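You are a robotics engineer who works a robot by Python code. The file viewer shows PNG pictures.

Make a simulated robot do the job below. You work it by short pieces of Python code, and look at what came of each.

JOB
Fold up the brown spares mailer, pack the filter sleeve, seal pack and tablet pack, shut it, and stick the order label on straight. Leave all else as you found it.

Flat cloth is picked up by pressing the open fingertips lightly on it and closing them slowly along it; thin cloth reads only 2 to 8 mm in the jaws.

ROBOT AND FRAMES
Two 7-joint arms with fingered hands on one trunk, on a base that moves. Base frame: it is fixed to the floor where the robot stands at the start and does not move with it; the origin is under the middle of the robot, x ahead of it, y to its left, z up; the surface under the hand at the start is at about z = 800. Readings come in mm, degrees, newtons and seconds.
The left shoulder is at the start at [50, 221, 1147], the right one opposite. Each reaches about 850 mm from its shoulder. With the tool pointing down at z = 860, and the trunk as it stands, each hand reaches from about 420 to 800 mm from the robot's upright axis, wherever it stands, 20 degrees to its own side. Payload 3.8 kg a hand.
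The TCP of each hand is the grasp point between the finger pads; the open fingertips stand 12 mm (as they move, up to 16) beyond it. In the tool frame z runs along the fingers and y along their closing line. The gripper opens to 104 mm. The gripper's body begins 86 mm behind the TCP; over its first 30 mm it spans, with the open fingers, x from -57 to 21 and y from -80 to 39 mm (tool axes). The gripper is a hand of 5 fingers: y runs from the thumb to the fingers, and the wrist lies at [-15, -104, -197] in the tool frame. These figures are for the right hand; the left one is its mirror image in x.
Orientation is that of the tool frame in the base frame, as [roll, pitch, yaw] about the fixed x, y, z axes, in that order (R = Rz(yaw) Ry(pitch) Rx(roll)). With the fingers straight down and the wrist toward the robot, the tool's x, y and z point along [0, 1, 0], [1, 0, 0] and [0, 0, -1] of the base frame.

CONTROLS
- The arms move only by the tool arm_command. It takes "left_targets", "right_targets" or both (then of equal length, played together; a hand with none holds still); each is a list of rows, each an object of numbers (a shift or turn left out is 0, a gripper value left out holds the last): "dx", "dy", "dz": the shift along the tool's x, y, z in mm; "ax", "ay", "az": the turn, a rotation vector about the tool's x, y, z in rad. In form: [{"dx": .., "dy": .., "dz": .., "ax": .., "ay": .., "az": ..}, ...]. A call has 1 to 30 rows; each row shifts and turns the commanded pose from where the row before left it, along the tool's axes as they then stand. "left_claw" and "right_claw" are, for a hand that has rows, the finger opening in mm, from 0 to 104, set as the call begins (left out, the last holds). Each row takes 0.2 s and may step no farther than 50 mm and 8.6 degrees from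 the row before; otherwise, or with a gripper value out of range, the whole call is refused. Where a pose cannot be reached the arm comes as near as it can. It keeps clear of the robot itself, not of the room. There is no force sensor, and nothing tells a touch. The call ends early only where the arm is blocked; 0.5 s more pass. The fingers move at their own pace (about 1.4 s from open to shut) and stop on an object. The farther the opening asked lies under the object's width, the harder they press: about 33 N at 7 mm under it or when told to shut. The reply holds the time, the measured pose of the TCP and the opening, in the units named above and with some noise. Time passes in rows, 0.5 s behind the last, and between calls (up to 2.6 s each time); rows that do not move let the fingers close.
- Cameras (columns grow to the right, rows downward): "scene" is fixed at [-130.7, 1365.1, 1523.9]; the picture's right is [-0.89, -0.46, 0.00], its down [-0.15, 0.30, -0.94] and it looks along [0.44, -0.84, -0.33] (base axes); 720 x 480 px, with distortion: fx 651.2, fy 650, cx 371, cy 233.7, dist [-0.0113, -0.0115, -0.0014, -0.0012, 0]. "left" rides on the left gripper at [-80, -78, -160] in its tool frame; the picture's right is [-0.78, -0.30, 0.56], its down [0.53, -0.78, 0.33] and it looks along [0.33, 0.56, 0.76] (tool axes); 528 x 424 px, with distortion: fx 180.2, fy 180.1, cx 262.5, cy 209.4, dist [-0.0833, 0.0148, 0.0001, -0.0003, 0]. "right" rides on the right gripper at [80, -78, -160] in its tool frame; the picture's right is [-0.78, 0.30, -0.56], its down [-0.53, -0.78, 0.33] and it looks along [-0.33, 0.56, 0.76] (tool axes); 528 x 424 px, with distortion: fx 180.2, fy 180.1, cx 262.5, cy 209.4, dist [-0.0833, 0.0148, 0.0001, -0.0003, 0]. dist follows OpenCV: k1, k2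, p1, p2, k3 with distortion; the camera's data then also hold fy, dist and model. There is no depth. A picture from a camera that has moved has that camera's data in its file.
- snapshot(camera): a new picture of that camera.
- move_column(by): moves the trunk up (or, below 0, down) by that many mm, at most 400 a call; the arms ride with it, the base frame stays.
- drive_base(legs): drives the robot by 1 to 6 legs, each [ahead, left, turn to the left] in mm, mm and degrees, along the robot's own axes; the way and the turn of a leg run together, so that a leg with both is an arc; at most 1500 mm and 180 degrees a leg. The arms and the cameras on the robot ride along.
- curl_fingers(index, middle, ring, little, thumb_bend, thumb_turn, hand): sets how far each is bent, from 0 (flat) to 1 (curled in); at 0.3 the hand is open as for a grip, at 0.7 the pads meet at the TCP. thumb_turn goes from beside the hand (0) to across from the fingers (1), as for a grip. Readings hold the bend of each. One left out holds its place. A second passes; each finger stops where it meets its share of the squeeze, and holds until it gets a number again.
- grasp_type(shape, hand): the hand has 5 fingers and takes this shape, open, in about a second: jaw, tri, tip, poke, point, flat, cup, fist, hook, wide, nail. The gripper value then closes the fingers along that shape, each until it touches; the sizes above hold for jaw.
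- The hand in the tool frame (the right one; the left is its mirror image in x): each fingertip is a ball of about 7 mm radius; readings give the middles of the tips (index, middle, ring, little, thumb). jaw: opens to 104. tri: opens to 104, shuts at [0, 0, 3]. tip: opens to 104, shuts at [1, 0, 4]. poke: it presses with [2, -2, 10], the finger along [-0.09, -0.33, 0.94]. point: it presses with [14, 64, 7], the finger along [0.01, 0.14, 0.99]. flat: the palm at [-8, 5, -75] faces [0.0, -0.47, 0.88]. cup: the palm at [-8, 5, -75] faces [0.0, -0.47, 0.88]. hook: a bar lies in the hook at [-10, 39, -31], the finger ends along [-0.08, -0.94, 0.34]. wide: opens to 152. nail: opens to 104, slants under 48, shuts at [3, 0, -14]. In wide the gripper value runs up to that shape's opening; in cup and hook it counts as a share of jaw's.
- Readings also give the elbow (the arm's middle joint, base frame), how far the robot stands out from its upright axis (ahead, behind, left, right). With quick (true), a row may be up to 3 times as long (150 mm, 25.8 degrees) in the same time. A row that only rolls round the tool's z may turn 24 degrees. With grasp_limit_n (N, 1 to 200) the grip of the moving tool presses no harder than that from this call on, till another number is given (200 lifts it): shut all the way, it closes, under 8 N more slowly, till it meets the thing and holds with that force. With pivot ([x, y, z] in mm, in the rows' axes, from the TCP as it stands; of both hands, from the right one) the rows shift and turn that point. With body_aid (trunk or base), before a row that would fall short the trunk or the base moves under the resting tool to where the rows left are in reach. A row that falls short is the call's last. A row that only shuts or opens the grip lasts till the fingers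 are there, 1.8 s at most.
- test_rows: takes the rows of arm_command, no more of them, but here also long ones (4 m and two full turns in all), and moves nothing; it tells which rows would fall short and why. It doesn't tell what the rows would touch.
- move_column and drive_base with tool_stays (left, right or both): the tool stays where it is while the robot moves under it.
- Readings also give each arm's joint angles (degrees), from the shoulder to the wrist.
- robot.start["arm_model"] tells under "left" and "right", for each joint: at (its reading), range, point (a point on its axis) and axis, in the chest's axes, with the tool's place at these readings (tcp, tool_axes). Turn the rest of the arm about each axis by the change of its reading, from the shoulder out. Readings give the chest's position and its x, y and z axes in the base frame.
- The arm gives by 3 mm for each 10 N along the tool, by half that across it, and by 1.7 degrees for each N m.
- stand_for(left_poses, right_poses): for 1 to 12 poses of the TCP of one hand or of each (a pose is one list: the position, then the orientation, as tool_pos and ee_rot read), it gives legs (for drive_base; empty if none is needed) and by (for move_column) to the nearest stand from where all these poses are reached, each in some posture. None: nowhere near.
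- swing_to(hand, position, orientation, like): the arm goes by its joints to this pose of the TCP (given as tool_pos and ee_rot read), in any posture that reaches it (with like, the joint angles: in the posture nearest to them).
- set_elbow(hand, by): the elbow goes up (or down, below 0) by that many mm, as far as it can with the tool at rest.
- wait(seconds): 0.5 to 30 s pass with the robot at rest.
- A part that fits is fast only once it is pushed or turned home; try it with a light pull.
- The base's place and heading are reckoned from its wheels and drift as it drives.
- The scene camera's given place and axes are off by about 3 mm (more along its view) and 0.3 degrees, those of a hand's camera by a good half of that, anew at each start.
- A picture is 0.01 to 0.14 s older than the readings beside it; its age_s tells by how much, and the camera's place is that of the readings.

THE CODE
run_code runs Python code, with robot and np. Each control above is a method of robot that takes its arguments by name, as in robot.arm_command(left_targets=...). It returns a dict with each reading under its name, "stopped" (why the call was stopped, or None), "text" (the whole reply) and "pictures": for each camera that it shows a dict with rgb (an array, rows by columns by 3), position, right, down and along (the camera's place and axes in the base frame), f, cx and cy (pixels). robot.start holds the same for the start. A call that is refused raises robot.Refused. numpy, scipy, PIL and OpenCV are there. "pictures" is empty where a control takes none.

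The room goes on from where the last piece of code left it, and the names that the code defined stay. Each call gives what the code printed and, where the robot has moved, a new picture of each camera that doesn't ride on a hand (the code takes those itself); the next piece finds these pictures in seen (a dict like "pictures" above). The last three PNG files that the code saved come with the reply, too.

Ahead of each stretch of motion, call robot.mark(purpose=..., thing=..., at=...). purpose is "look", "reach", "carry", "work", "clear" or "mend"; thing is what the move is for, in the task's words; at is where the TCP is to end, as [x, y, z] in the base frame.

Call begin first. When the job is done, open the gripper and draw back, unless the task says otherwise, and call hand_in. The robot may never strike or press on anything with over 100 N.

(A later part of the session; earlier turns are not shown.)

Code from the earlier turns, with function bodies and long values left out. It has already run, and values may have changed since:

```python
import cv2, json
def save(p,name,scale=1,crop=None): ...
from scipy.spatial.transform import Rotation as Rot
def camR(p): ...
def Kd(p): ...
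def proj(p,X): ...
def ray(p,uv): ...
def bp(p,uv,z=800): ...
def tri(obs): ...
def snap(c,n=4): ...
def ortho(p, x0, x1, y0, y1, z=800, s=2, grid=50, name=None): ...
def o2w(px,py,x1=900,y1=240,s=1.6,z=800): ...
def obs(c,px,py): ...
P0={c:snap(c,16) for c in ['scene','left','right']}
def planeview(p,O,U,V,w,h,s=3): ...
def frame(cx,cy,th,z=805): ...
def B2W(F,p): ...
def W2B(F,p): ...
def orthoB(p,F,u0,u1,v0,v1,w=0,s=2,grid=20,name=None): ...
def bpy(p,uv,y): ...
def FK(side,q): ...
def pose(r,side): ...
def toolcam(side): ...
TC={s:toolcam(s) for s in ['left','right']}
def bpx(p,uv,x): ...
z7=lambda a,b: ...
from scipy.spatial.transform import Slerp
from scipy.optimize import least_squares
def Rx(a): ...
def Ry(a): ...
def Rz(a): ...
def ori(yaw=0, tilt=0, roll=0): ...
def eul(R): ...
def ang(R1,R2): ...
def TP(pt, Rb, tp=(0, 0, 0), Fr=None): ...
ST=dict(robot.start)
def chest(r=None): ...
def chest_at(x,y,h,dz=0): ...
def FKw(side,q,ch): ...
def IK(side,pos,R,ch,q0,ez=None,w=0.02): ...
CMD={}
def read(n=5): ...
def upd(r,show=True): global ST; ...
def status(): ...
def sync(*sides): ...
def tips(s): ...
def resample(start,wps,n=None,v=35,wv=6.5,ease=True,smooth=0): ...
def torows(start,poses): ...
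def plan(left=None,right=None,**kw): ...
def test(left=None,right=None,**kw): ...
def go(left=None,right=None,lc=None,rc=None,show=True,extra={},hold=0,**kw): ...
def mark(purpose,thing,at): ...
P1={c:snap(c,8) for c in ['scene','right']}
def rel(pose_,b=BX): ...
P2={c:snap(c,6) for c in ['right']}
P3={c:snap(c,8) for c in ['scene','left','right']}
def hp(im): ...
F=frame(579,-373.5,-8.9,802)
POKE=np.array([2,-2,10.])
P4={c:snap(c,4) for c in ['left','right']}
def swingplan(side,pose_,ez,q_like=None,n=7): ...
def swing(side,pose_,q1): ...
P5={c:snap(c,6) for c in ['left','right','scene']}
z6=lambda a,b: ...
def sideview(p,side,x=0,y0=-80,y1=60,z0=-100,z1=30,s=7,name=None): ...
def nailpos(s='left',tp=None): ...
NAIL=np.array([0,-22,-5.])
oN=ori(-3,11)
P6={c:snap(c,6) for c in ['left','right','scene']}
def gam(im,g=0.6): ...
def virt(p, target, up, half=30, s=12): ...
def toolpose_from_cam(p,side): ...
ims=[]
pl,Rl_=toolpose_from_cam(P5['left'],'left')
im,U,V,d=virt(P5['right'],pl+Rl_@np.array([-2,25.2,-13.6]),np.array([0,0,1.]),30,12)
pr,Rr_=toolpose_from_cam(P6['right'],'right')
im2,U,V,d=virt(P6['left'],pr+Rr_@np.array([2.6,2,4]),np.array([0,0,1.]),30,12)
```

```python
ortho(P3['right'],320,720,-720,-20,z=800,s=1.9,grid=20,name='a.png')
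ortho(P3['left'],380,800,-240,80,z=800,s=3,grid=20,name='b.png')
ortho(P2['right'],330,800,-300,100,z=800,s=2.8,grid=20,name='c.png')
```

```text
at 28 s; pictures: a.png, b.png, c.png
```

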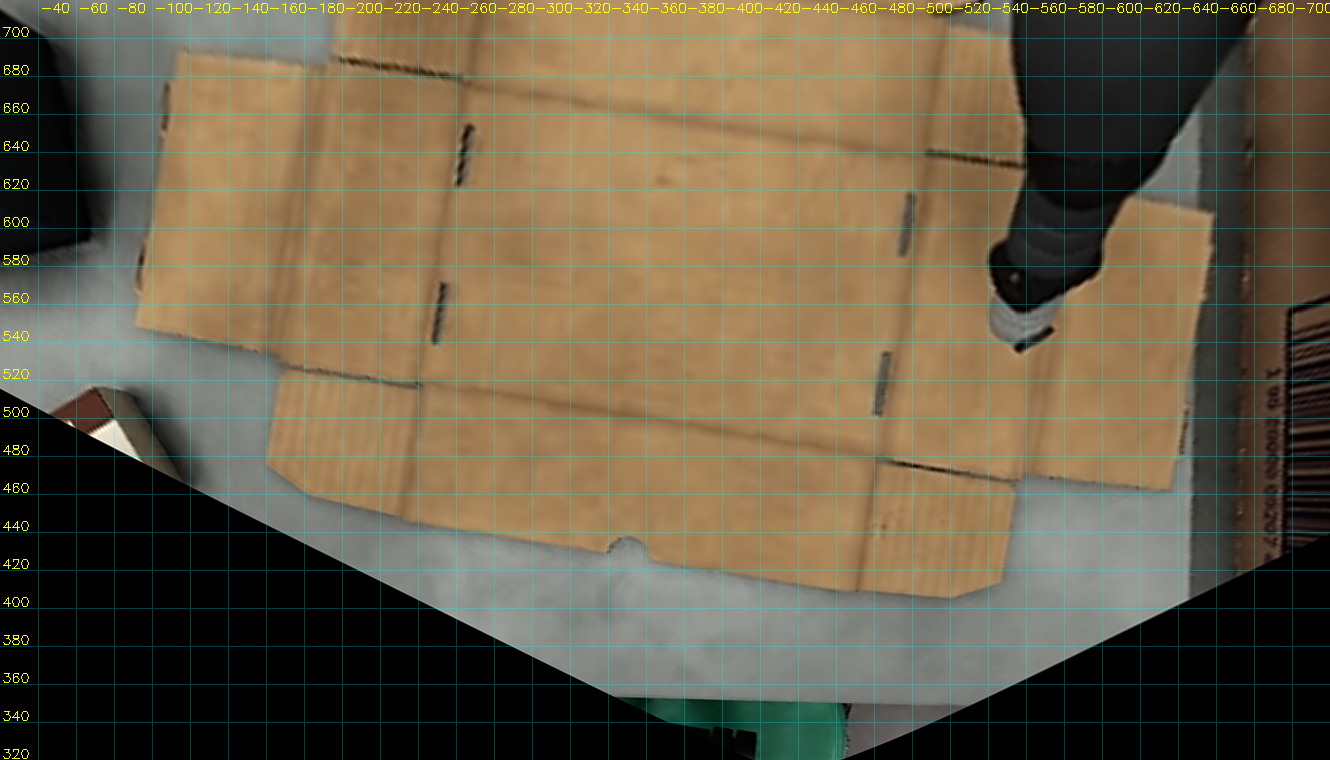

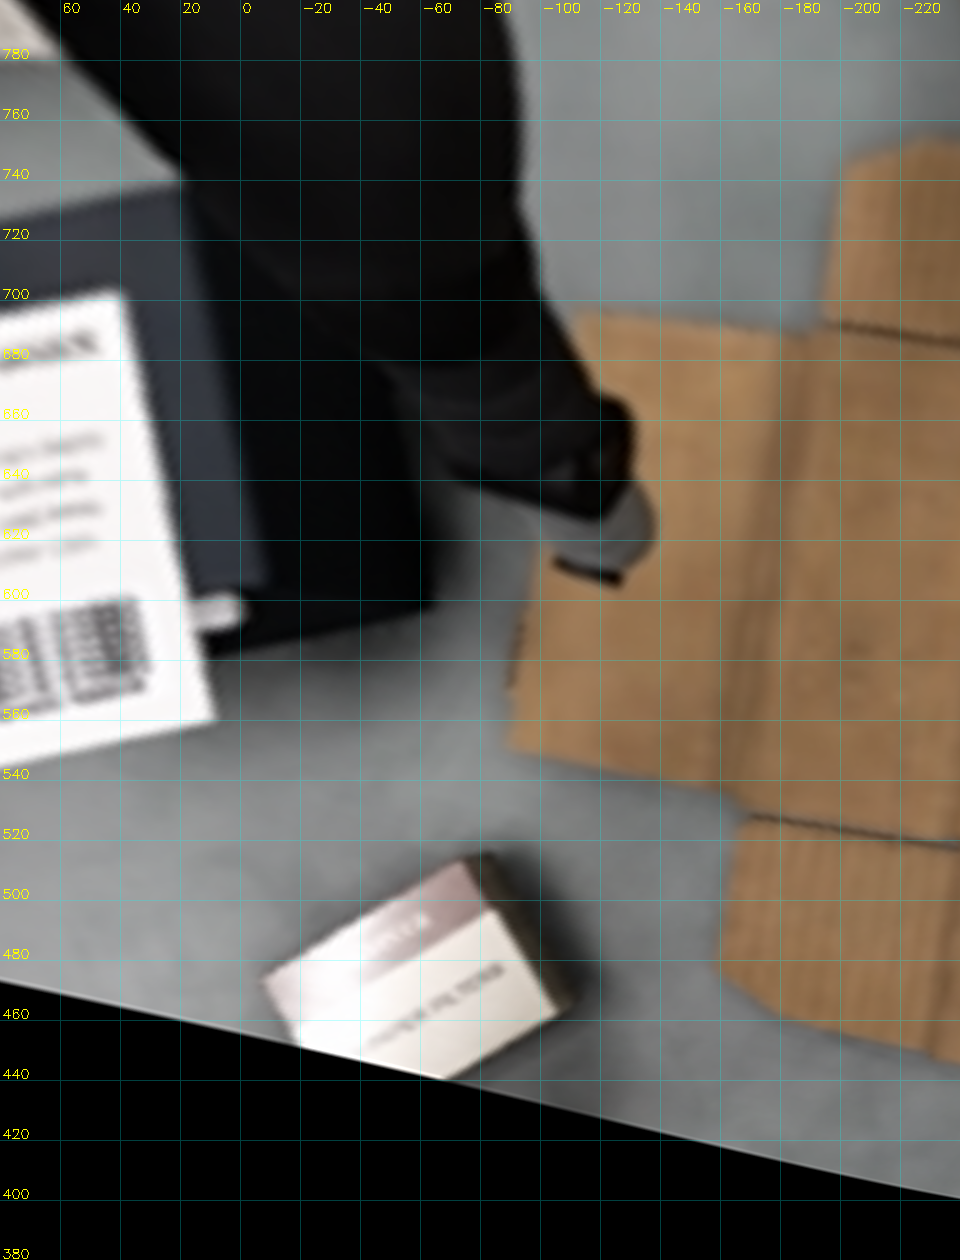

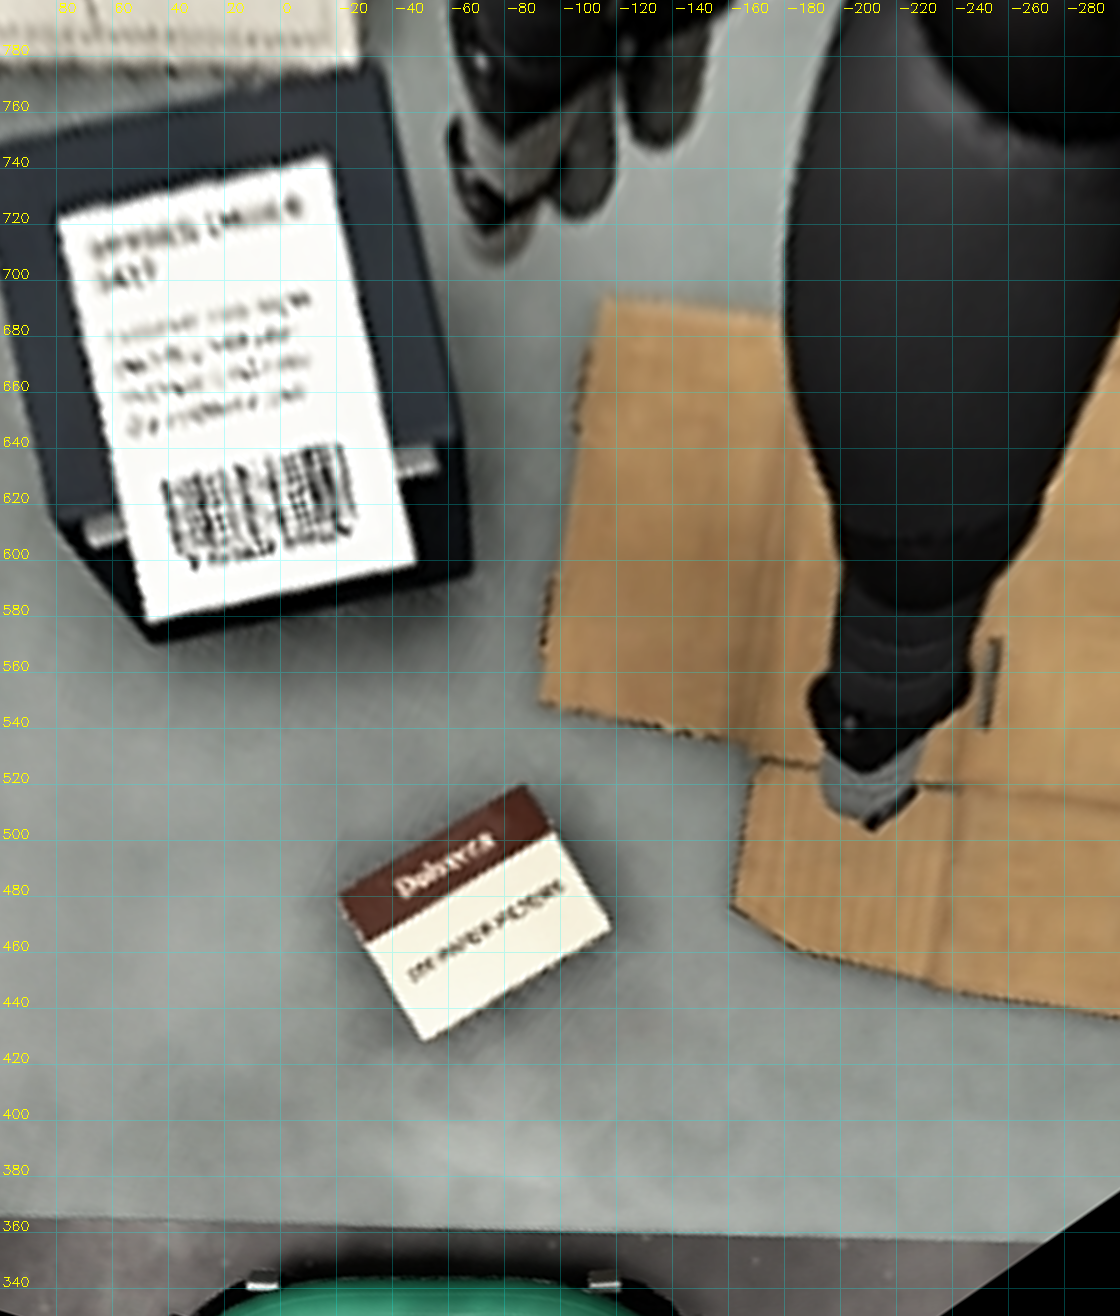

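```python
F=frame(580.5,-372,-9.5,802)
POKEL=np.array([-2,-2,10.])
oL=ori(-25,0)
mark('reach','brown spares mailer',TP((-80,10,0),oL,POKEL)[0])
go(left=[TP((-50,-120,35),ori(-10,8),NAIL),TP((-78,0,30),oL,POKEL)],show=False,smooth=1)
upd(robot.grasp_type(shape='poke',hand='left'),False)
go(left=[TP((-80,10,6),oL,POKEL),TP((-80,10,-3),oL,POKEL)+(6,)],v=15,hold=1)
print(tips('left')[0],tips('right')[0])
```

```text
left box [-79.9  13.6  12.7] err [1.  0.9 5.7] aerr [ 0.5 -0.3 -0. ] w 0.0 elbow [400.7, 72.5, 1070.9] q [ 79.  41. -90. 102.  46. -53.  49.]
right box [64.1 16.3 10.4] err [ 2.1 -0.9  3.4] aerr [0.2 0.  0.1] w 0.1 elbow [261.0, -716.0, 1074.1] q [ 79.  47. -89. 102.  56. -46.  30.]
[-77.8  12.8   9.6] [63.3 13.   8.1]
at 33 s; pictures: scene
```

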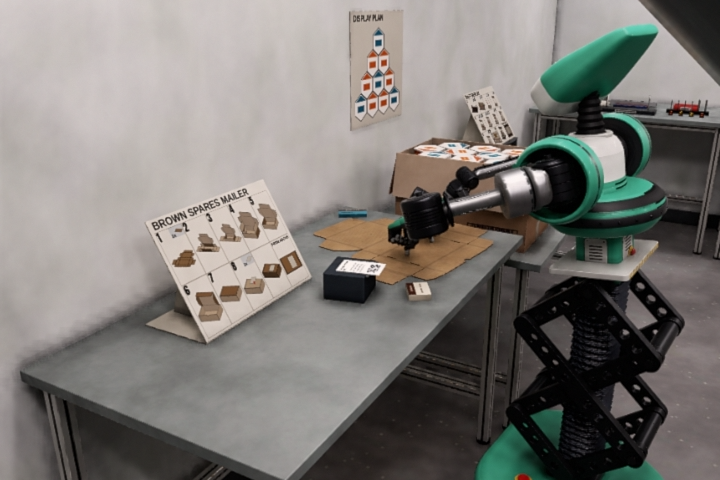

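```python
F0=F
def Fi(t): return frame(580.5+(505-580.5)*t,-372+(-378+372)*t,-9.5+(-19+9.5)*t,802)
ptL=np.array([-80,10,-0.5]); ptR=np.array([62,14,-1.])
def dragw(ts): 
    return ([TP(ptL,ori(-25+9.5*t,6),POKEL,Fi(t)) for t in ts],[TP(ptR,ori(35+0*t,6),POKE,Fi(t)) for t in ts])
mark('carry','brown spares mailer',dragw([1])[1][0][0])
l,r_=dragw([0,0.25,0.5])
go(left=l,right=r_,v=8,wv=3)
F=Fi(0.5)
Q={c:snap(c,4) for c in ['left','right']}
orthoB(Q['right'],F,-320,320,-200,200,s=2,w=1,name='a.png');orthoB(Q['left'],F,-320,320,-200,200,s=2,w=1,name='b.png')
```

```text
left box [-69.9 -18.9  11.3] err [ 1.2 -0.5  1.6] aerr [ 0.2  0.  -0.1] w 0.0 elbow [387.0, 95.5, 1060.8] q [ 76.  45. -91. 113.  32. -53.  59.]
right box [ 74.9 -24.8  11.4] err [1.5 1.3 2.2] aerr [ 0.2  0.2 -0.1] w 0.1 elbow [217.0, -742.1, 1070.1] q [ 73.  56. -88. 116.  38. -46.  48.]
at 35 s; pictures: scene, a.png, b.png
```

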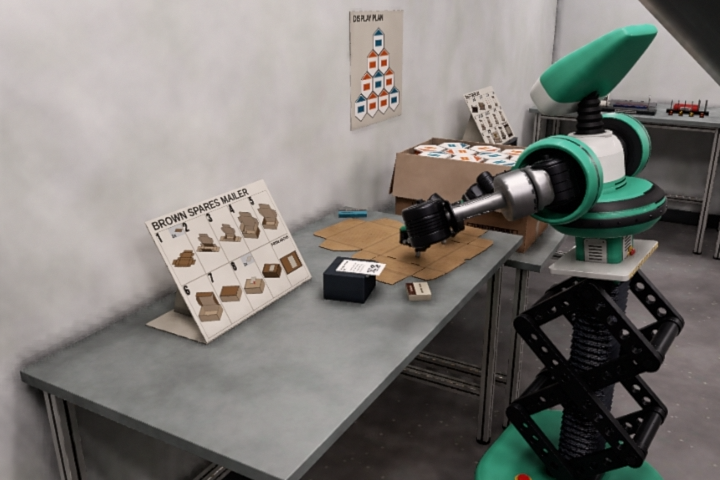

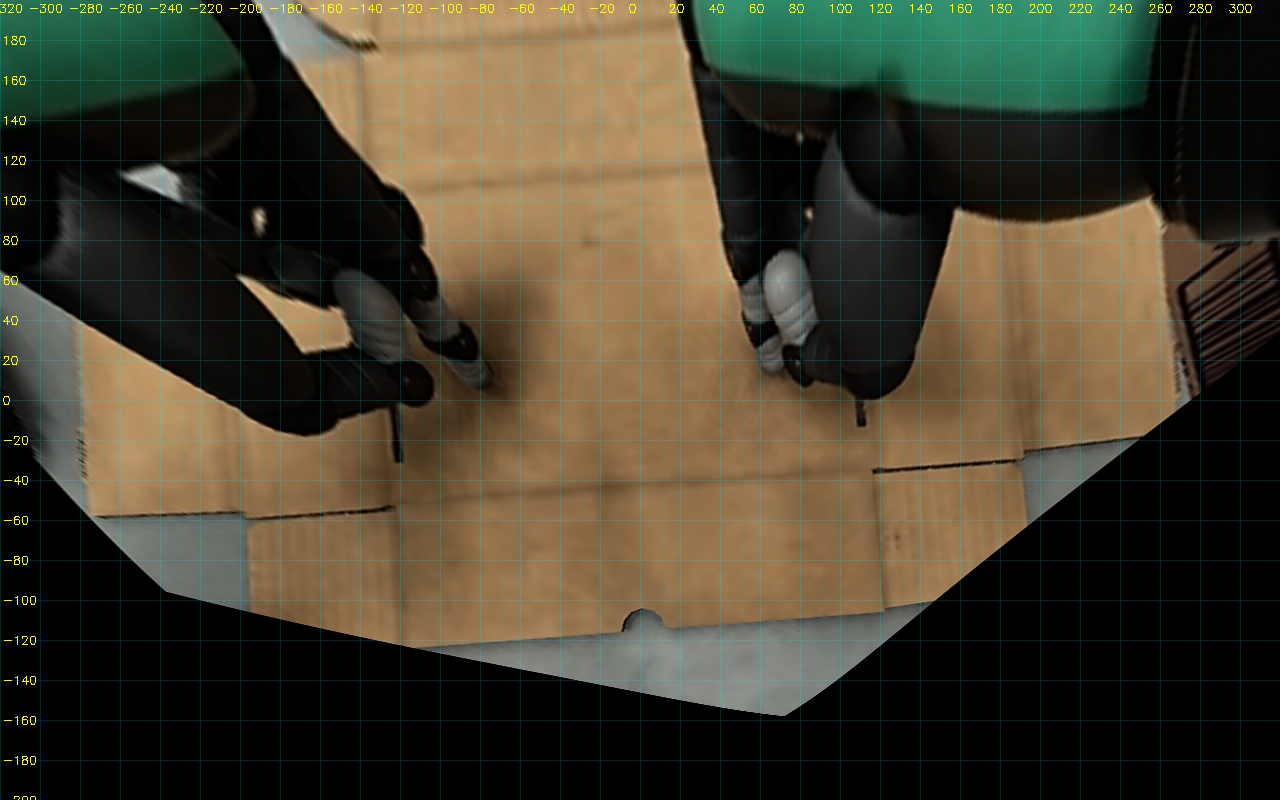

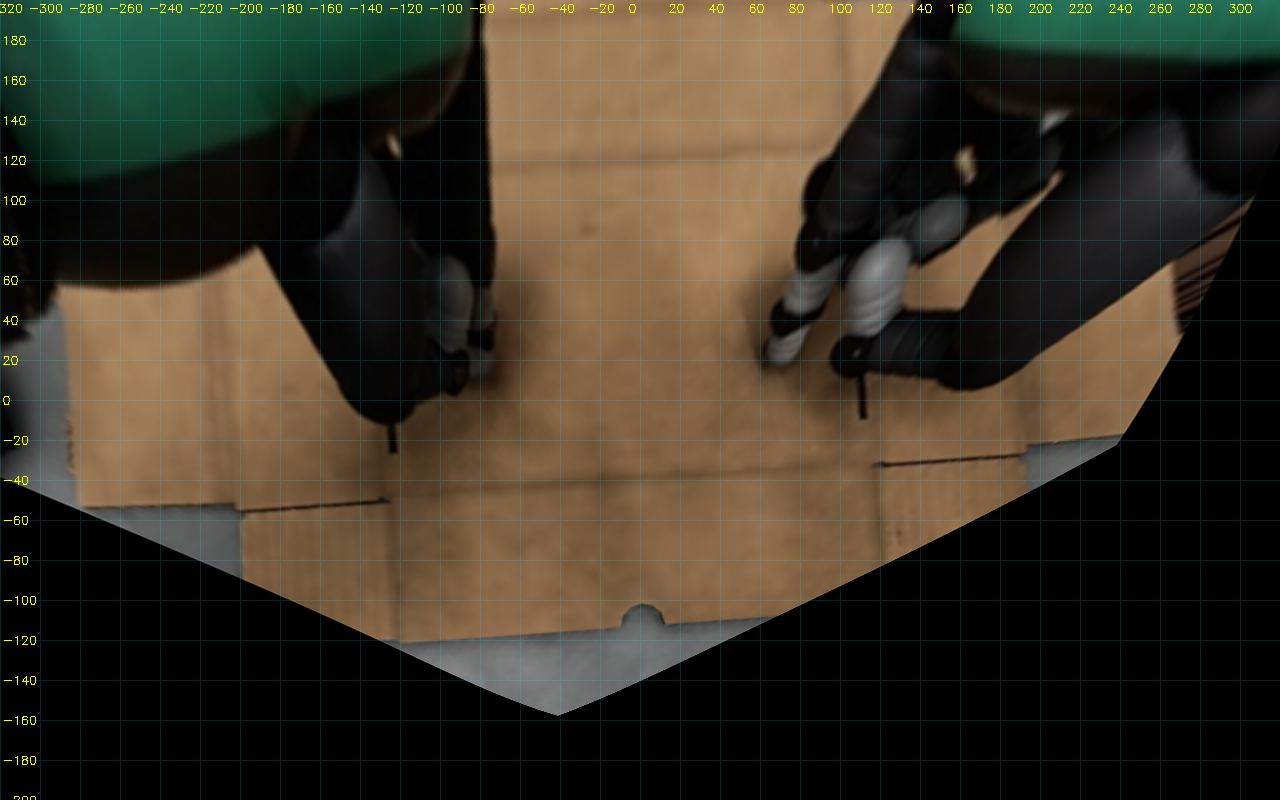

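```python
F=F0
CL=np.array([-2,1,3.5]);CR=np.array([2,1,3.5])
ptL=W2B(F,CMD['left'][0]+CMD['left'][1]@CL); ptR=W2B(F,CMD['right'][0]+CMD['right'][1]@CR); print(ptL,ptR)
ptL[2]=ptR[2]=4.5
def dragw(ts): 
    return ([TP(ptL,ori(-30+5*t,28),CL,Fi(t)) for t in ts],[TP(ptR,ori(32+9*t,28),CR,Fi(t)) for t in ts])
l,r_=dragw([0,0.2,0.4,0.6,0.8,1]); test(l,r_)
def pivot(side,R1,tp,pt1=None,n=4):
    # waypoints that turn the tool about tool point tp (world), ending with it at world point pt1
    p0,R0=CMD[side]; c0=p0+R0@tp; c1=c0 if pt1 is None else pt1
    S=Slerp([0,1],Rot.from_matrix([R0,R1])); out=[]
    for t in np.linspace(0,1,n+1)[1:]:
        R=S(t).as_matrix(); out.append((c0+(c1-c0)*t-R@tp,R))
    return out
l,r_=dragw([0,0.15,0.3])
mark('carry','brown spares mailer',dragw([1])[1][0][0])
go(left=pivot('left',l[0][1],CL,B2W(F,ptL))+l[1:],right=pivot('right',r_[0][1],CR,B2W(F,ptR))+r_[1:],v=8,wv=5)
print(tips('left')[0],tips('right')[0])
F=Fi(0.3)
Q={c:snap(c,4) for c in ['left','right']}
orthoB(Q['right'],F,-320,320,-200,200,s=2,w=0,name='a.png');orthoB(Q['left'],F,-320,320,-200,200,s=2,w=0,name='b.png')
```

```text
[-68.7 -18.1   6.3] [ 71.  -25.9   5.8]
7 rows: every row is in reach
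left fingertips at the last pose, as now bent (base frame): [[509.0, -306.0, 806.0], [497.0, -279.0, 848.0], [504.0, -263.0, 854.0], [509.0, -252.0, 860.0], [490.0, -293.0, 844.0]]
right fingertips at the last pose, as now bent (base frame): [[458.0, -438.0, 808.0], [436.0, -458.0, 849.0], [436.0, -476.0, 855.0], [436.0, -489.0, 860.0], [434.0, -443.0, 845.0]]
left box [-67.  -38.4   9.1] err [ 0.1 -0.6  2. ] aerr [0.2 0.1 0.3] w 0.0 elbow [335.6, 137.9, 1020.3] q [ 58.  54. -86. 120. -10. -38.  77.]
right box [ 78.7 -50.6  10.3] err [0.6 2.  3.2] aerr [0.2 0.1 0.1] w 0.1 elbow [142.6, -759.5, 1038.7] q [ 47.  65. -75. 125. -11. -30.  75.]
[-64.2 -38.2   6.5] [ 77.2 -54.5   7.7]
at 37 s; pictures: scene, a.png, b.png
```

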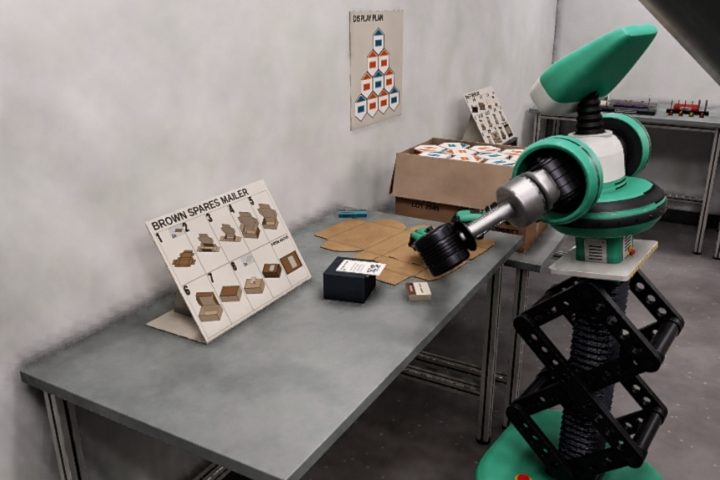

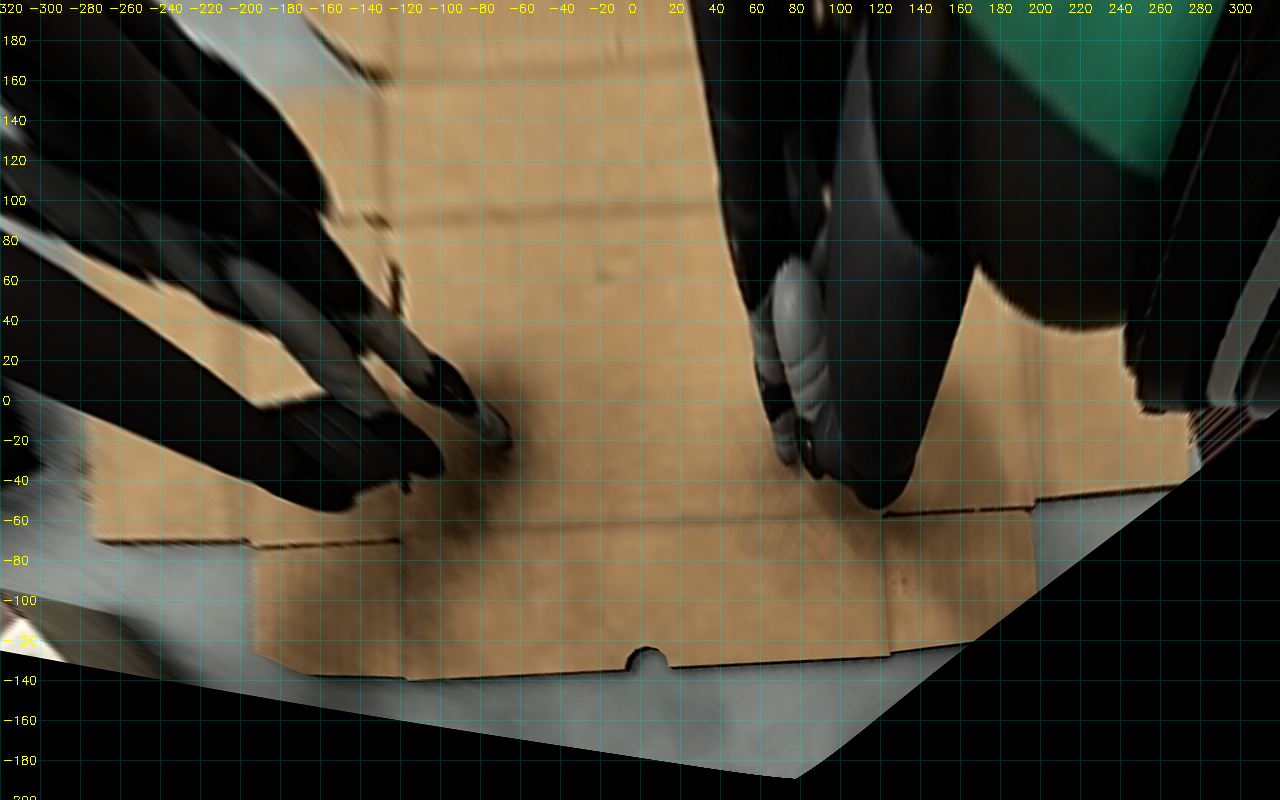

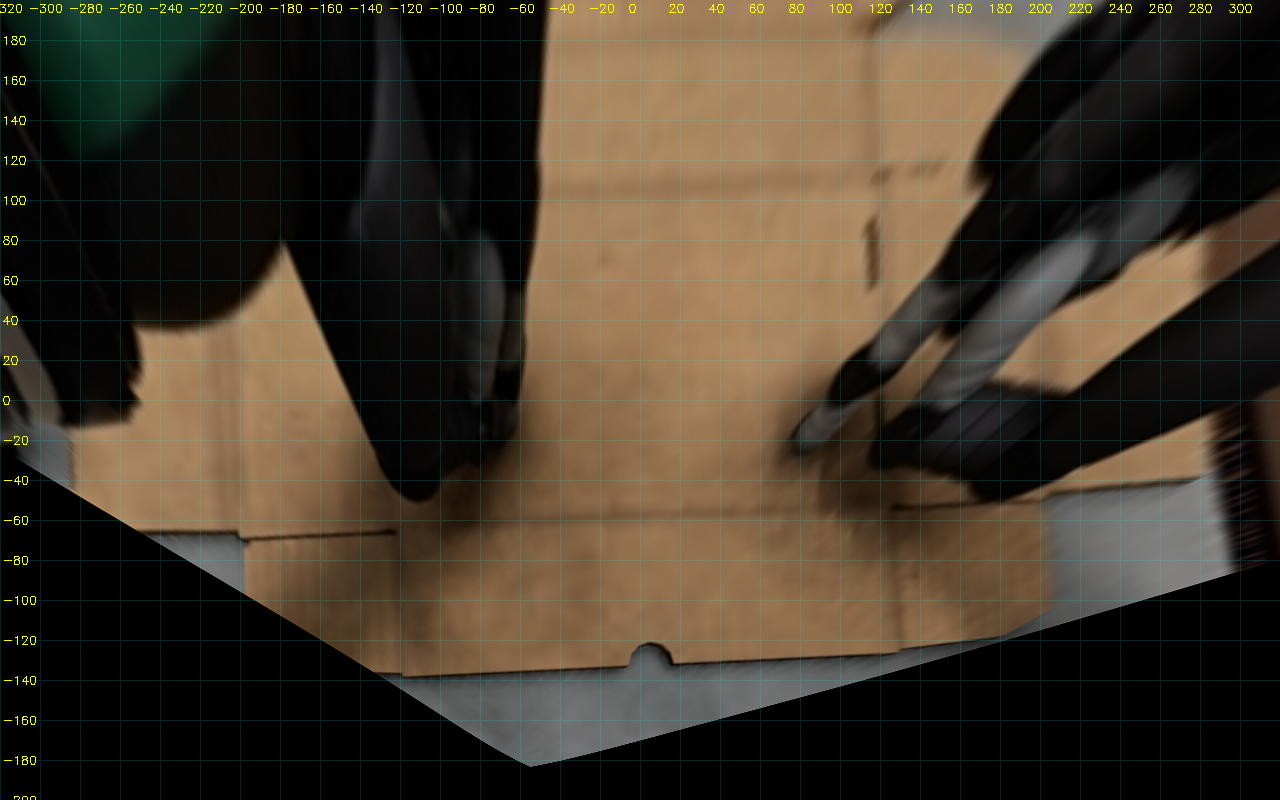

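```python
Fa=frame(579,-373.5,-8.9,802)
def hpf(im,s):
    g=im.astype(np.float32); c=np.log(g[...,0]+10)*1.0+1.0*(np.log(g[...,0]+10)-np.log(g[...,2]+10))
    return cv2.GaussianBlur(c,(0,0),0.7*s)-cv2.GaussianBlur(c,(0,0),6*s)
feat=[(-116.5,-57),(-116.5,-25),(-116.5,25),(-116.5,57),(116.5,-57),(116.5,-25),(116.5,25),(116.5,57),(-121,-80.5),(121,-80.5),(-121,80.5),(121,80.5),(-195,-79),(195,-79),(-195,79),(195,79),(0,-146),(-273,-73),(273,-73),(-273,73),(273,73),(-194,-135),(194,-135),(-113,153),(113,153),(-173,279),(173,279),(-108,301),(108,301),(-194,136),(194,136),(-102,368),(102,368)]
views=[('P0',P0['left'],'left',0,0),('P0',P0['right'],'right',0,0),('P1',P1['right'],'right',0,0),('P2',P2['right'],'right',0,0),('P3',P3['left'],'left',1,0),('P3',P3['right'],'right',1,0),('P4',P4['left'],'left',1,0),('P4',P4['right'],'right',1,0),('P5',P5['left'],'left',1,0),('P5',P5['right'],'right',1,0)]
S=4;H=12;M=9
def patch(p,Fr,c,h): return orthoB(p,Fr,c[0]-h,c[0]+h,c[1]-h,c[1]+h,s=S,grid=0)
def valid(im): return (im.max(-1)<45).mean()<0.04 and (im.sum(-1)==0).mean()==0 and ((im[...,1].astype(int)-im[...,0])>30).mean()<0.01
OBS=[];tpl={}
for j,c in enumerate(feat):
    for ref in (P3['right'],P3['left'],P4['left']):
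        t=patch(ref,Fa,c,H+M)
        if valid(t): tpl[j]=hpf(t,S)[M*S:-M*S,M*S:-M*S];break
    if j not in tpl: continue
    for i,(n,p,side,odo,_) in enumerate(views):
        im=patch(p,Fa,c,H+M)
        if not valid(im): continue
        res=cv2.matchTemplate(hpf(im,S),tpl[j],cv2.TM_CCOEFF_NORMED); _,mx,_,loc=cv2.minMaxLoc(res)
        if mx<0.7 or min(loc)==0 or max(loc)==2*M*S: continue
        X=B2W(Fa,(c[0]+loc[0]/S-M,c[1]-(loc[1]/S-M),0)); OBS.append((i,j,proj(p,X)))
print(len(OBS),np.bincount([o[0] for o in OBS]))
def corrcam(p,x6,odo=None):
    q=dict(p); Rc=camR(p); Rn=Rot.from_rotvec(np.radians(x6[3:])).as_matrix()@Rc
    pos=p['position']+x6[:3]@Rc
    if odo is not None:
        c=np.array([64,-266,0]); M_=Rz(odo[2]); pos=c+M_@(pos-c)+[odo[0],odo[1],0]; Rn=Rn@M_.T
    q['position']=pos;q['right'],q['down'],q['along']=Rn; return q
nf=len(feat);nv=len(views)
def unpack(x): return x[:6],x[6:12],x[12:15],x[15],x[16:16+2*nf].reshape(-1,2),x[16+2*nf:].reshape(nv,6)
def resid(x):
    cl,cr,odo,z,d,pv=unpack(x); out=[]
    cams=[corrcam(p,(cl if s=='left' else cr)+pv[i],None if o else odo) for i,(n,p,s,o,_) in enumerate(views)]
    X=B2W(Fa,np.c_[np.array(feat)+d,np.full(nf,z)])
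    pr=[proj(c,X) for c in cams]
    out=[(pr[i][j]-uv)/0.4 for i,j,uv in OBS]
    sg=np.array([1.3]*3+[0.15]*3)
    return np.concatenate(out+[cl/sg,cr/sg,odo/[5,5,.5],[z/3],d.ravel()/5,(pv/np.array([.7]*3+[.08]*3)).ravel()])
sol=least_squares(resid,np.zeros(16+2*nf+6*nv),loss='soft_l1')
cl,cr,odo,z,d,pv=unpack(sol.x)
np.set_printoptions(precision=2)
print('left',cl,'right',cr,'odo',odo,'z',z,'rms',np.sqrt((sol.fun[:2*len(OBS)]**2).mean())*0.4)
print(np.c_[feat,np.array(feat)+d]); print(pv)
np.set_printoptions(precision=1)
```

```text
157 [ 9 18 13 10 22 27 20 15  9 14]
left [ 0.76 -0.15  0.36  0.14 -0.05  0.08] right [ 0.65  0.27 -0.27  0.04 -0.13 -0.09] odo [-1.08  0.93  0.02] z 1.009020802767214 rms 0.14785280403895856
[[-116.5   -57.   -116.89  -56.32]
 [-116.5   -25.   -116.79  -24.25]
 [-116.5    25.   -116.95   25.56]
 [-116.5    57.   -116.78   58.16]
 [ 116.5   -57.    116.17  -56.47]
 [ 116.5   -25.    116.26  -24.73]
 [ 116.5    25.    116.01   25.5 ]
 [ 116.5    57.    116.29   57.44]
 [-121.    -80.5  -121.68  -79.6 ]
 [ 121.    -80.5   120.27  -80.03]
 [-121.     80.5  -120.87   81.64]
 [ 121.     80.5   120.94   80.76]
 [-195.    -79.   -195.95  -78.2 ]
 [ 195.    -79.    194.88  -78.81]
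 [-195.     79.   -195.84   80.39]
 [ 195.     79.    195.     79.  ]
 [   0.   -146.     -0.21 -145.68]
 [-273.    -73.   -273.68  -72.22]
 [ 273.    -73.    272.58  -72.95]
 [-273.     73.   -273.74   74.02]
 [ 273.     73.    273.     73.  ]
 [-194.   -135.   -194.36 -134.42]
 [ 194.   -135.    193.6  -134.67]
 [-113.    153.   -113.32  153.98]
 [ 113.    153.    113.03  153.01]
 [-173.    279.   -172.72  280.11]
 [ 173.    279.    171.59  276.44]
 [-108.    301.   -108.32  302.42]
 [ 108.    301.    106.86  298.21]
 [-194.    136.   -193.69  137.26]
 [ 194.    136.    194.04  135.91]
 [-102.    368.   -100.68  369.48]
 [ 102.    368.    101.09  364.09]]
[[-0.21  0.34  0.24  0.05  0.02 -0.02]
 [ 0.04  0.16 -0.07 -0.01  0.01  0.01]
 [-0.    0.61  0.25  0.03 -0.   -0.02]
 [ 0.43 -0.36 -0.09 -0.01 -0.07  0.01]
 [ 0.3   0.35  0.17  0.   -0.03 -0.01]
 [-0.08 -0.63 -0.45 -0.06  0.07 -0.01]
 [ 0.16 -0.33  0.21 -0.04 -0.02  0.04]
 [ 0.18 -0.33  1.26 -0.01 -0.01  0.04]
 [-0.04 -0.42 -0.69  0.02  0.02  0.02]
 [-0.39  0.9  -0.48  0.08 -0.03 -0.05]]
at 37 s; pictures: none, as the robot has not moved
```

```python
CORR={'left':cl.copy(),'right':cr.copy(),'scene':np.zeros(6)}
snap0=snap
def snap(c,n=4): return corrcam(snap0(c,n),CORR[c])
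def boxmodel(a):
    # a: fold angles in degrees; returns name -> polygon (box frame), and frames
    g=lambda k:a.get(k,0.); out={}; fr={}
    def fold(O,e,d,n,t):
        t=np.radians(t); return O,e,d*np.cos(t)+n*np.sin(t),n*np.cos(t)-d*np.sin(t)
    def add(name,f,poly): out[name]=np.array([f[0]+x*f[1]+y*f[2] for x,y in poly]); fr[name]=f
    U,V,W=np.eye(3)
    out['base']=np.array([[-121.5,-78.5,0],[121.5,-78.5,0],[121.5,78.5,0],[-121.5,78.5,0]])
    for nm,sg in (('f',-1),('b',1)):
        f=fold(sg*78.5*V,U,sg*V,W,g(nm)); 
        add(nm,f,[(-120,0),(120,0),(120,73.5),(11,73.5),(0,63 if nm=='f' else 73.5),(-11,73.5),(-120,73.5)])
        for sn,s in (('L',-1),('R',1)):
            e=fold(f[0]+s*120*U,f[2],s*U,f[3],g(nm+sn)); add(nm+sn,e,[(3,0),(3,74),(56,74),(68,48),(71,0)])
        if nm=='b':
            l=fold(f[0]+73.5*f[2],U,f[2],f[3],g('lid')); add('lid',l,[(-111,0),(111,0),(111,152),(-111,152)])
            t=fold(l[0]+152*l[2],U,l[2],l[3],g('t')); add('t',t,[(-107,0),(107,0),(106,52),(101,63),(90,68),(-90,68),(-101,63),(-106,52)])
            for sn,s in (('L',-1),('R',1)):
                e=fold(l[0]+s*111*U,l[2],s*U,l[3],g('d'+sn)); add('d'+sn,e,[(1,0),(3,10),(11,24),(27,39),(45,51),(66,63),(126,63),(146,0)])
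    for sn,s in (('L',-1),('R',1)):
        o=fold(s*121.5*U,V,s*U,W,g('s'+sn)); add('s'+sn,o,[(-78.5,0),(78.5,0),(78.5,73.5),(-78.5,73.5)])
        r=fold(o[0]+73.5*o[2],V,o[2],o[3],g('r'+sn)/2); add('r'+sn,r,[(-76,0),(76,0),(76,7),(-76,7)])
        i=fold(r[0]+7*r[2],V,r[2],r[3],g('r'+sn)/2); add('i'+sn,i,[(-75.5,0),(75.5,0),(73,71),(55,71),(55,73.5),(27,73.5),(27,71),(-27,71),(-27,73.5),(-55,73.5),(-55,71),(-73,71)])
        for k,v0 in enumerate((-57,25)): out['slot%s%d'%(sn,k)]=np.array([[s*114.5,v0,0],[s*118.5,v0,0],[s*118.5,v0+32,0],[s*114.5,v0+32,0]])
    return out,fr
def overlay(p,a,Fr=None,name=None,s=2,crop=None,only=None,g=0.8,col=(0,255,255),extra=None):
    Fr=Fr or F; im=gam(p['rgb'],g); x0,y0=0,0
    if crop: im=im[crop[1]:crop[3],crop[0]:crop[2]]; x0,y0=crop[:2]
    im=cv2.resize(im,None,fx=s,fy=s,interpolation=cv2.INTER_CUBIC); ov=im.copy()
    polys=boxmodel(a)[0] if a is not None else {}
    if extra: polys={**polys,**extra}
    for k,poly in polys.items():
        if only and k not in only: continue
        pts=np.vstack([np.linspace(poly[i],poly[(i+1)%len(poly)],8) for i in range(len(poly))])
        uv=(proj(p,B2W(Fr,pts))-[x0,y0]+0.5)*s-0.5
        for A,B in zip(uv[:-1],uv[1:]):
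            if np.all(np.abs([A,B])<3000): cv2.line(ov,tuple((A*8).astype(int).tolist()),tuple((B*8).astype(int).tolist()),col,1,cv2.LINE_AA,3)
    im=cv2.addWeighted(im,.4,ov,.6,0)
    if name: save(im,name)
    return im
F=frame(576.4,-374.9,-9.25,803)
Q={c:snap(c,4) for c in ['left','right','scene']}
overlay(Q['left'],{},name='a.png');overlay(Q['right'],{},name='b.png');overlay(P3['scene'],{},frame(579,-373.5,-8.9,803),name='c.png',s=5,crop=(300,190,520,310))
```

```text
at 37 s; pictures: a.png, b.png, c.png
```

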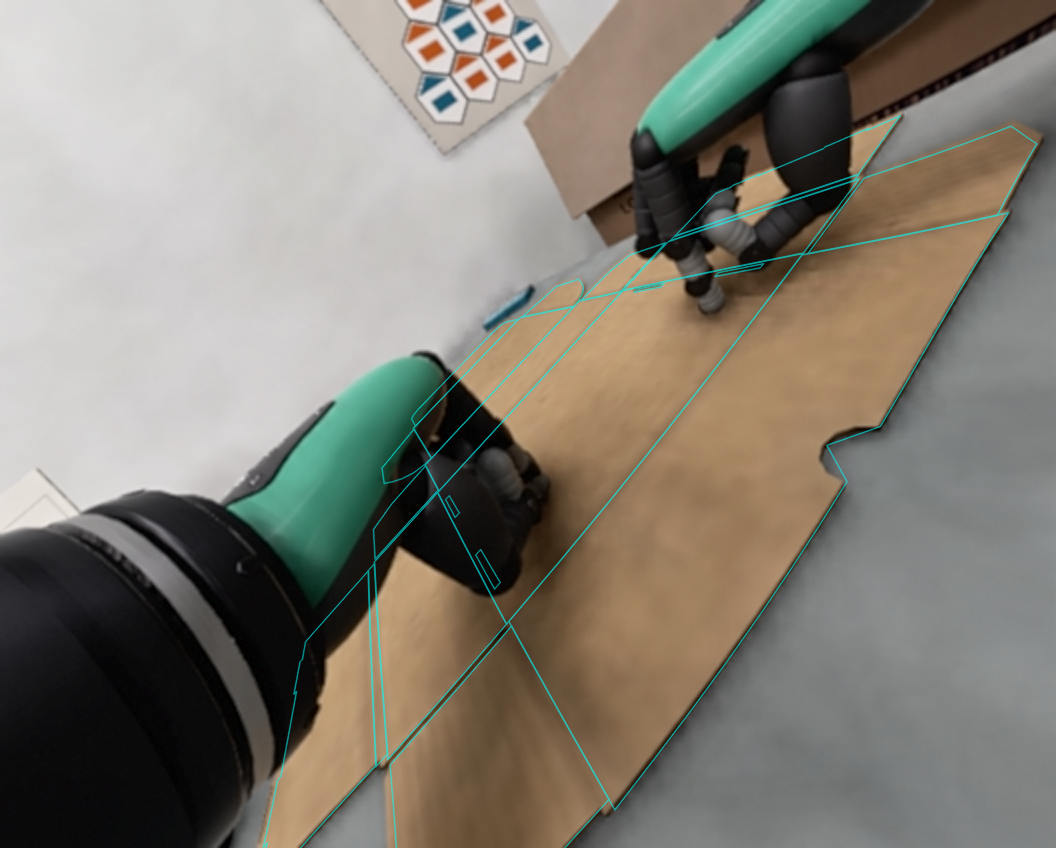

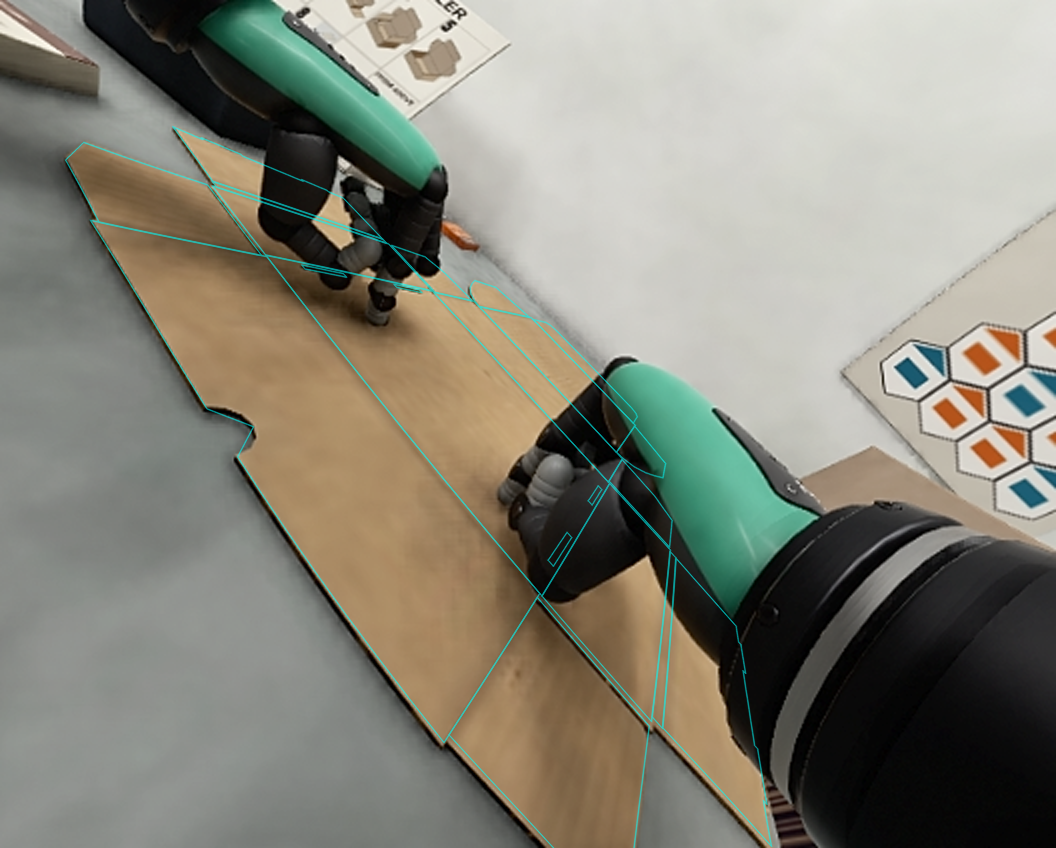

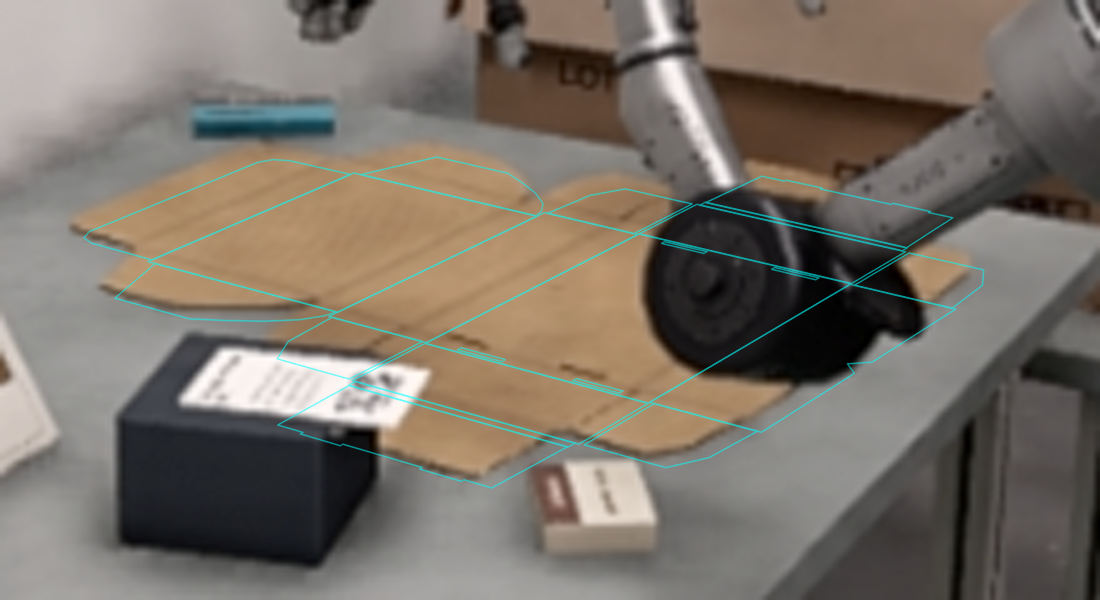

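```python
CORR['scene']=np.array([0,0,0,0.24,-0.24,0])
S3=corrcam(P3['scene'],CORR['scene']); L3=corrcam(P3['left'],CORR['left']); R3=corrcam(P3['right'],CORR['right'])
save(gam(Q['scene']['rgb']),'a.png',6,(370,120,570,260))
print('flap low far',tri([(Q['left'],(578/2,218/2)),(L3,(893/2,30/2))]))
print('flap top far',tri([(Q['left'],(525/2,122/2)),(Q['right'],(872/2,447/2)),(P0['right'],(826/2,401/2))]))
print('carton bottom far',tri([(Q['left'],(610/2,245/2)),(L3,(886/2,143/2))]))
```

```text
flap low far (array([ 863.6, -736. ,  839.8]), [array([-0.5,  0.9]), array([ 2.4, -1.8])])
flap top far (array([ 863.4, -762.6,  999.7]), [array([ 0. , -0.1]), array([0., 0.]), array([-0.1, -0.1])])
carton bottom far (array([ 795.8, -679.5,  788.8]), [array([-2.6,  3.4]), array([ 7.6, -3.7])])
at 37 s; pictures: a.png
```

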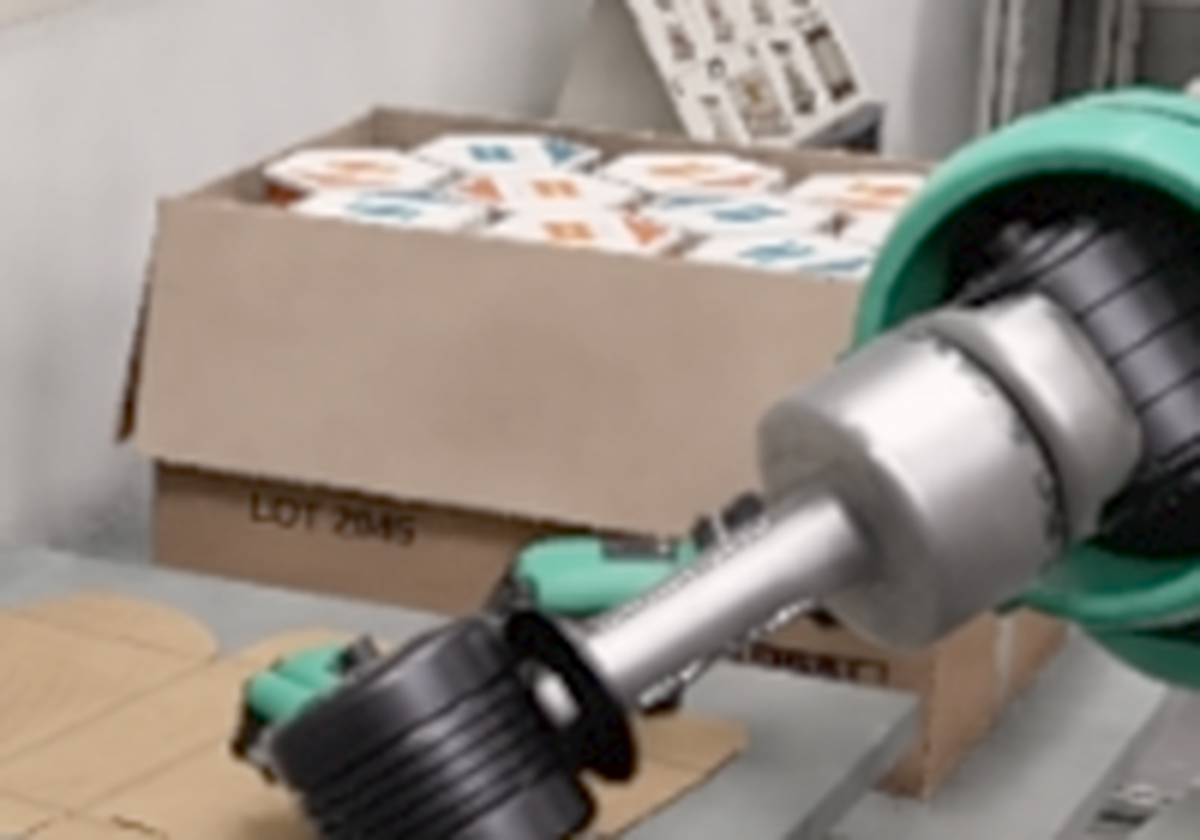

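```python
oL=ori(-10,12);oR=ori(5,12)
def tipB(side,tp): return W2B(F,CMD[side][0]+CMD[side][1]@tp)
a=tipB('left',CL);b=tipB('right',CR)
l=[TP(a+[-5,5,20],ori(-27,26),CL),TP((-200,82,30),oL,CL),TP((-208,90,14),oL,CL)+(16,)]
r_=[TP(b+[5,5,20],ori(32,26),CR),TP((200,82,30),oR,CR),TP((208,90,14),oR,CR)+(16,)]
test(l,r_)
mark('reach','brown spares mailer',l[-1][0])
go(l,r_,smooth=1)
print(tips('left')[0],tips('right')[0],ST['left_fingertips'][0],ST['right_fingertips'][0])
Q={c:snap(c,4) for c in ['left','right']}
overlay(Q['left'],{},name='a.png');overlay(Q['right'],{},name='b.png')
```

```text
8 rows: every row is in reach
left fingertips at the last pose, as now bent (base frame): [[697.0, -184.0, 817.0], [687.0, -169.0, 865.0], [688.0, -152.0, 872.0], [690.0, -140.0, 879.0], [684.0, -184.0, 859.0]]
right fingertips at the last pose, as now bent (base frame): [[627.0, -594.0, 820.0], [616.0, -605.0, 866.0], [610.0, -621.0, 874.0], [606.0, -633.0, 880.0], [619.0, -591.0, 861.0]]
left box [-210.6   89.3   16.9] err [-0.3  0.6 -0.3] aerr [ 0.2 -0.2 -0.1] w 0.0 elbow [366.2, 124.9, 1070.0] q [ 74.  53. -86.  99.  32. -43.  59.]
right box [210.   89.6  14.2] err [-0.1  1.2 -3. ] aerr [ 0. -0. -0.] w 0.1 elbow [203.8, -747.5, 1067.2] q [ 68.  59. -78. 100.  31. -44.  58.]
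[-207.5   90.6   14.2] [206.8  90.8  11.3] [-2.8, 1.2, 3.0] [3.1, 0.8, 3.1]
at 39 s; pictures: scene, a.png, b.png
```

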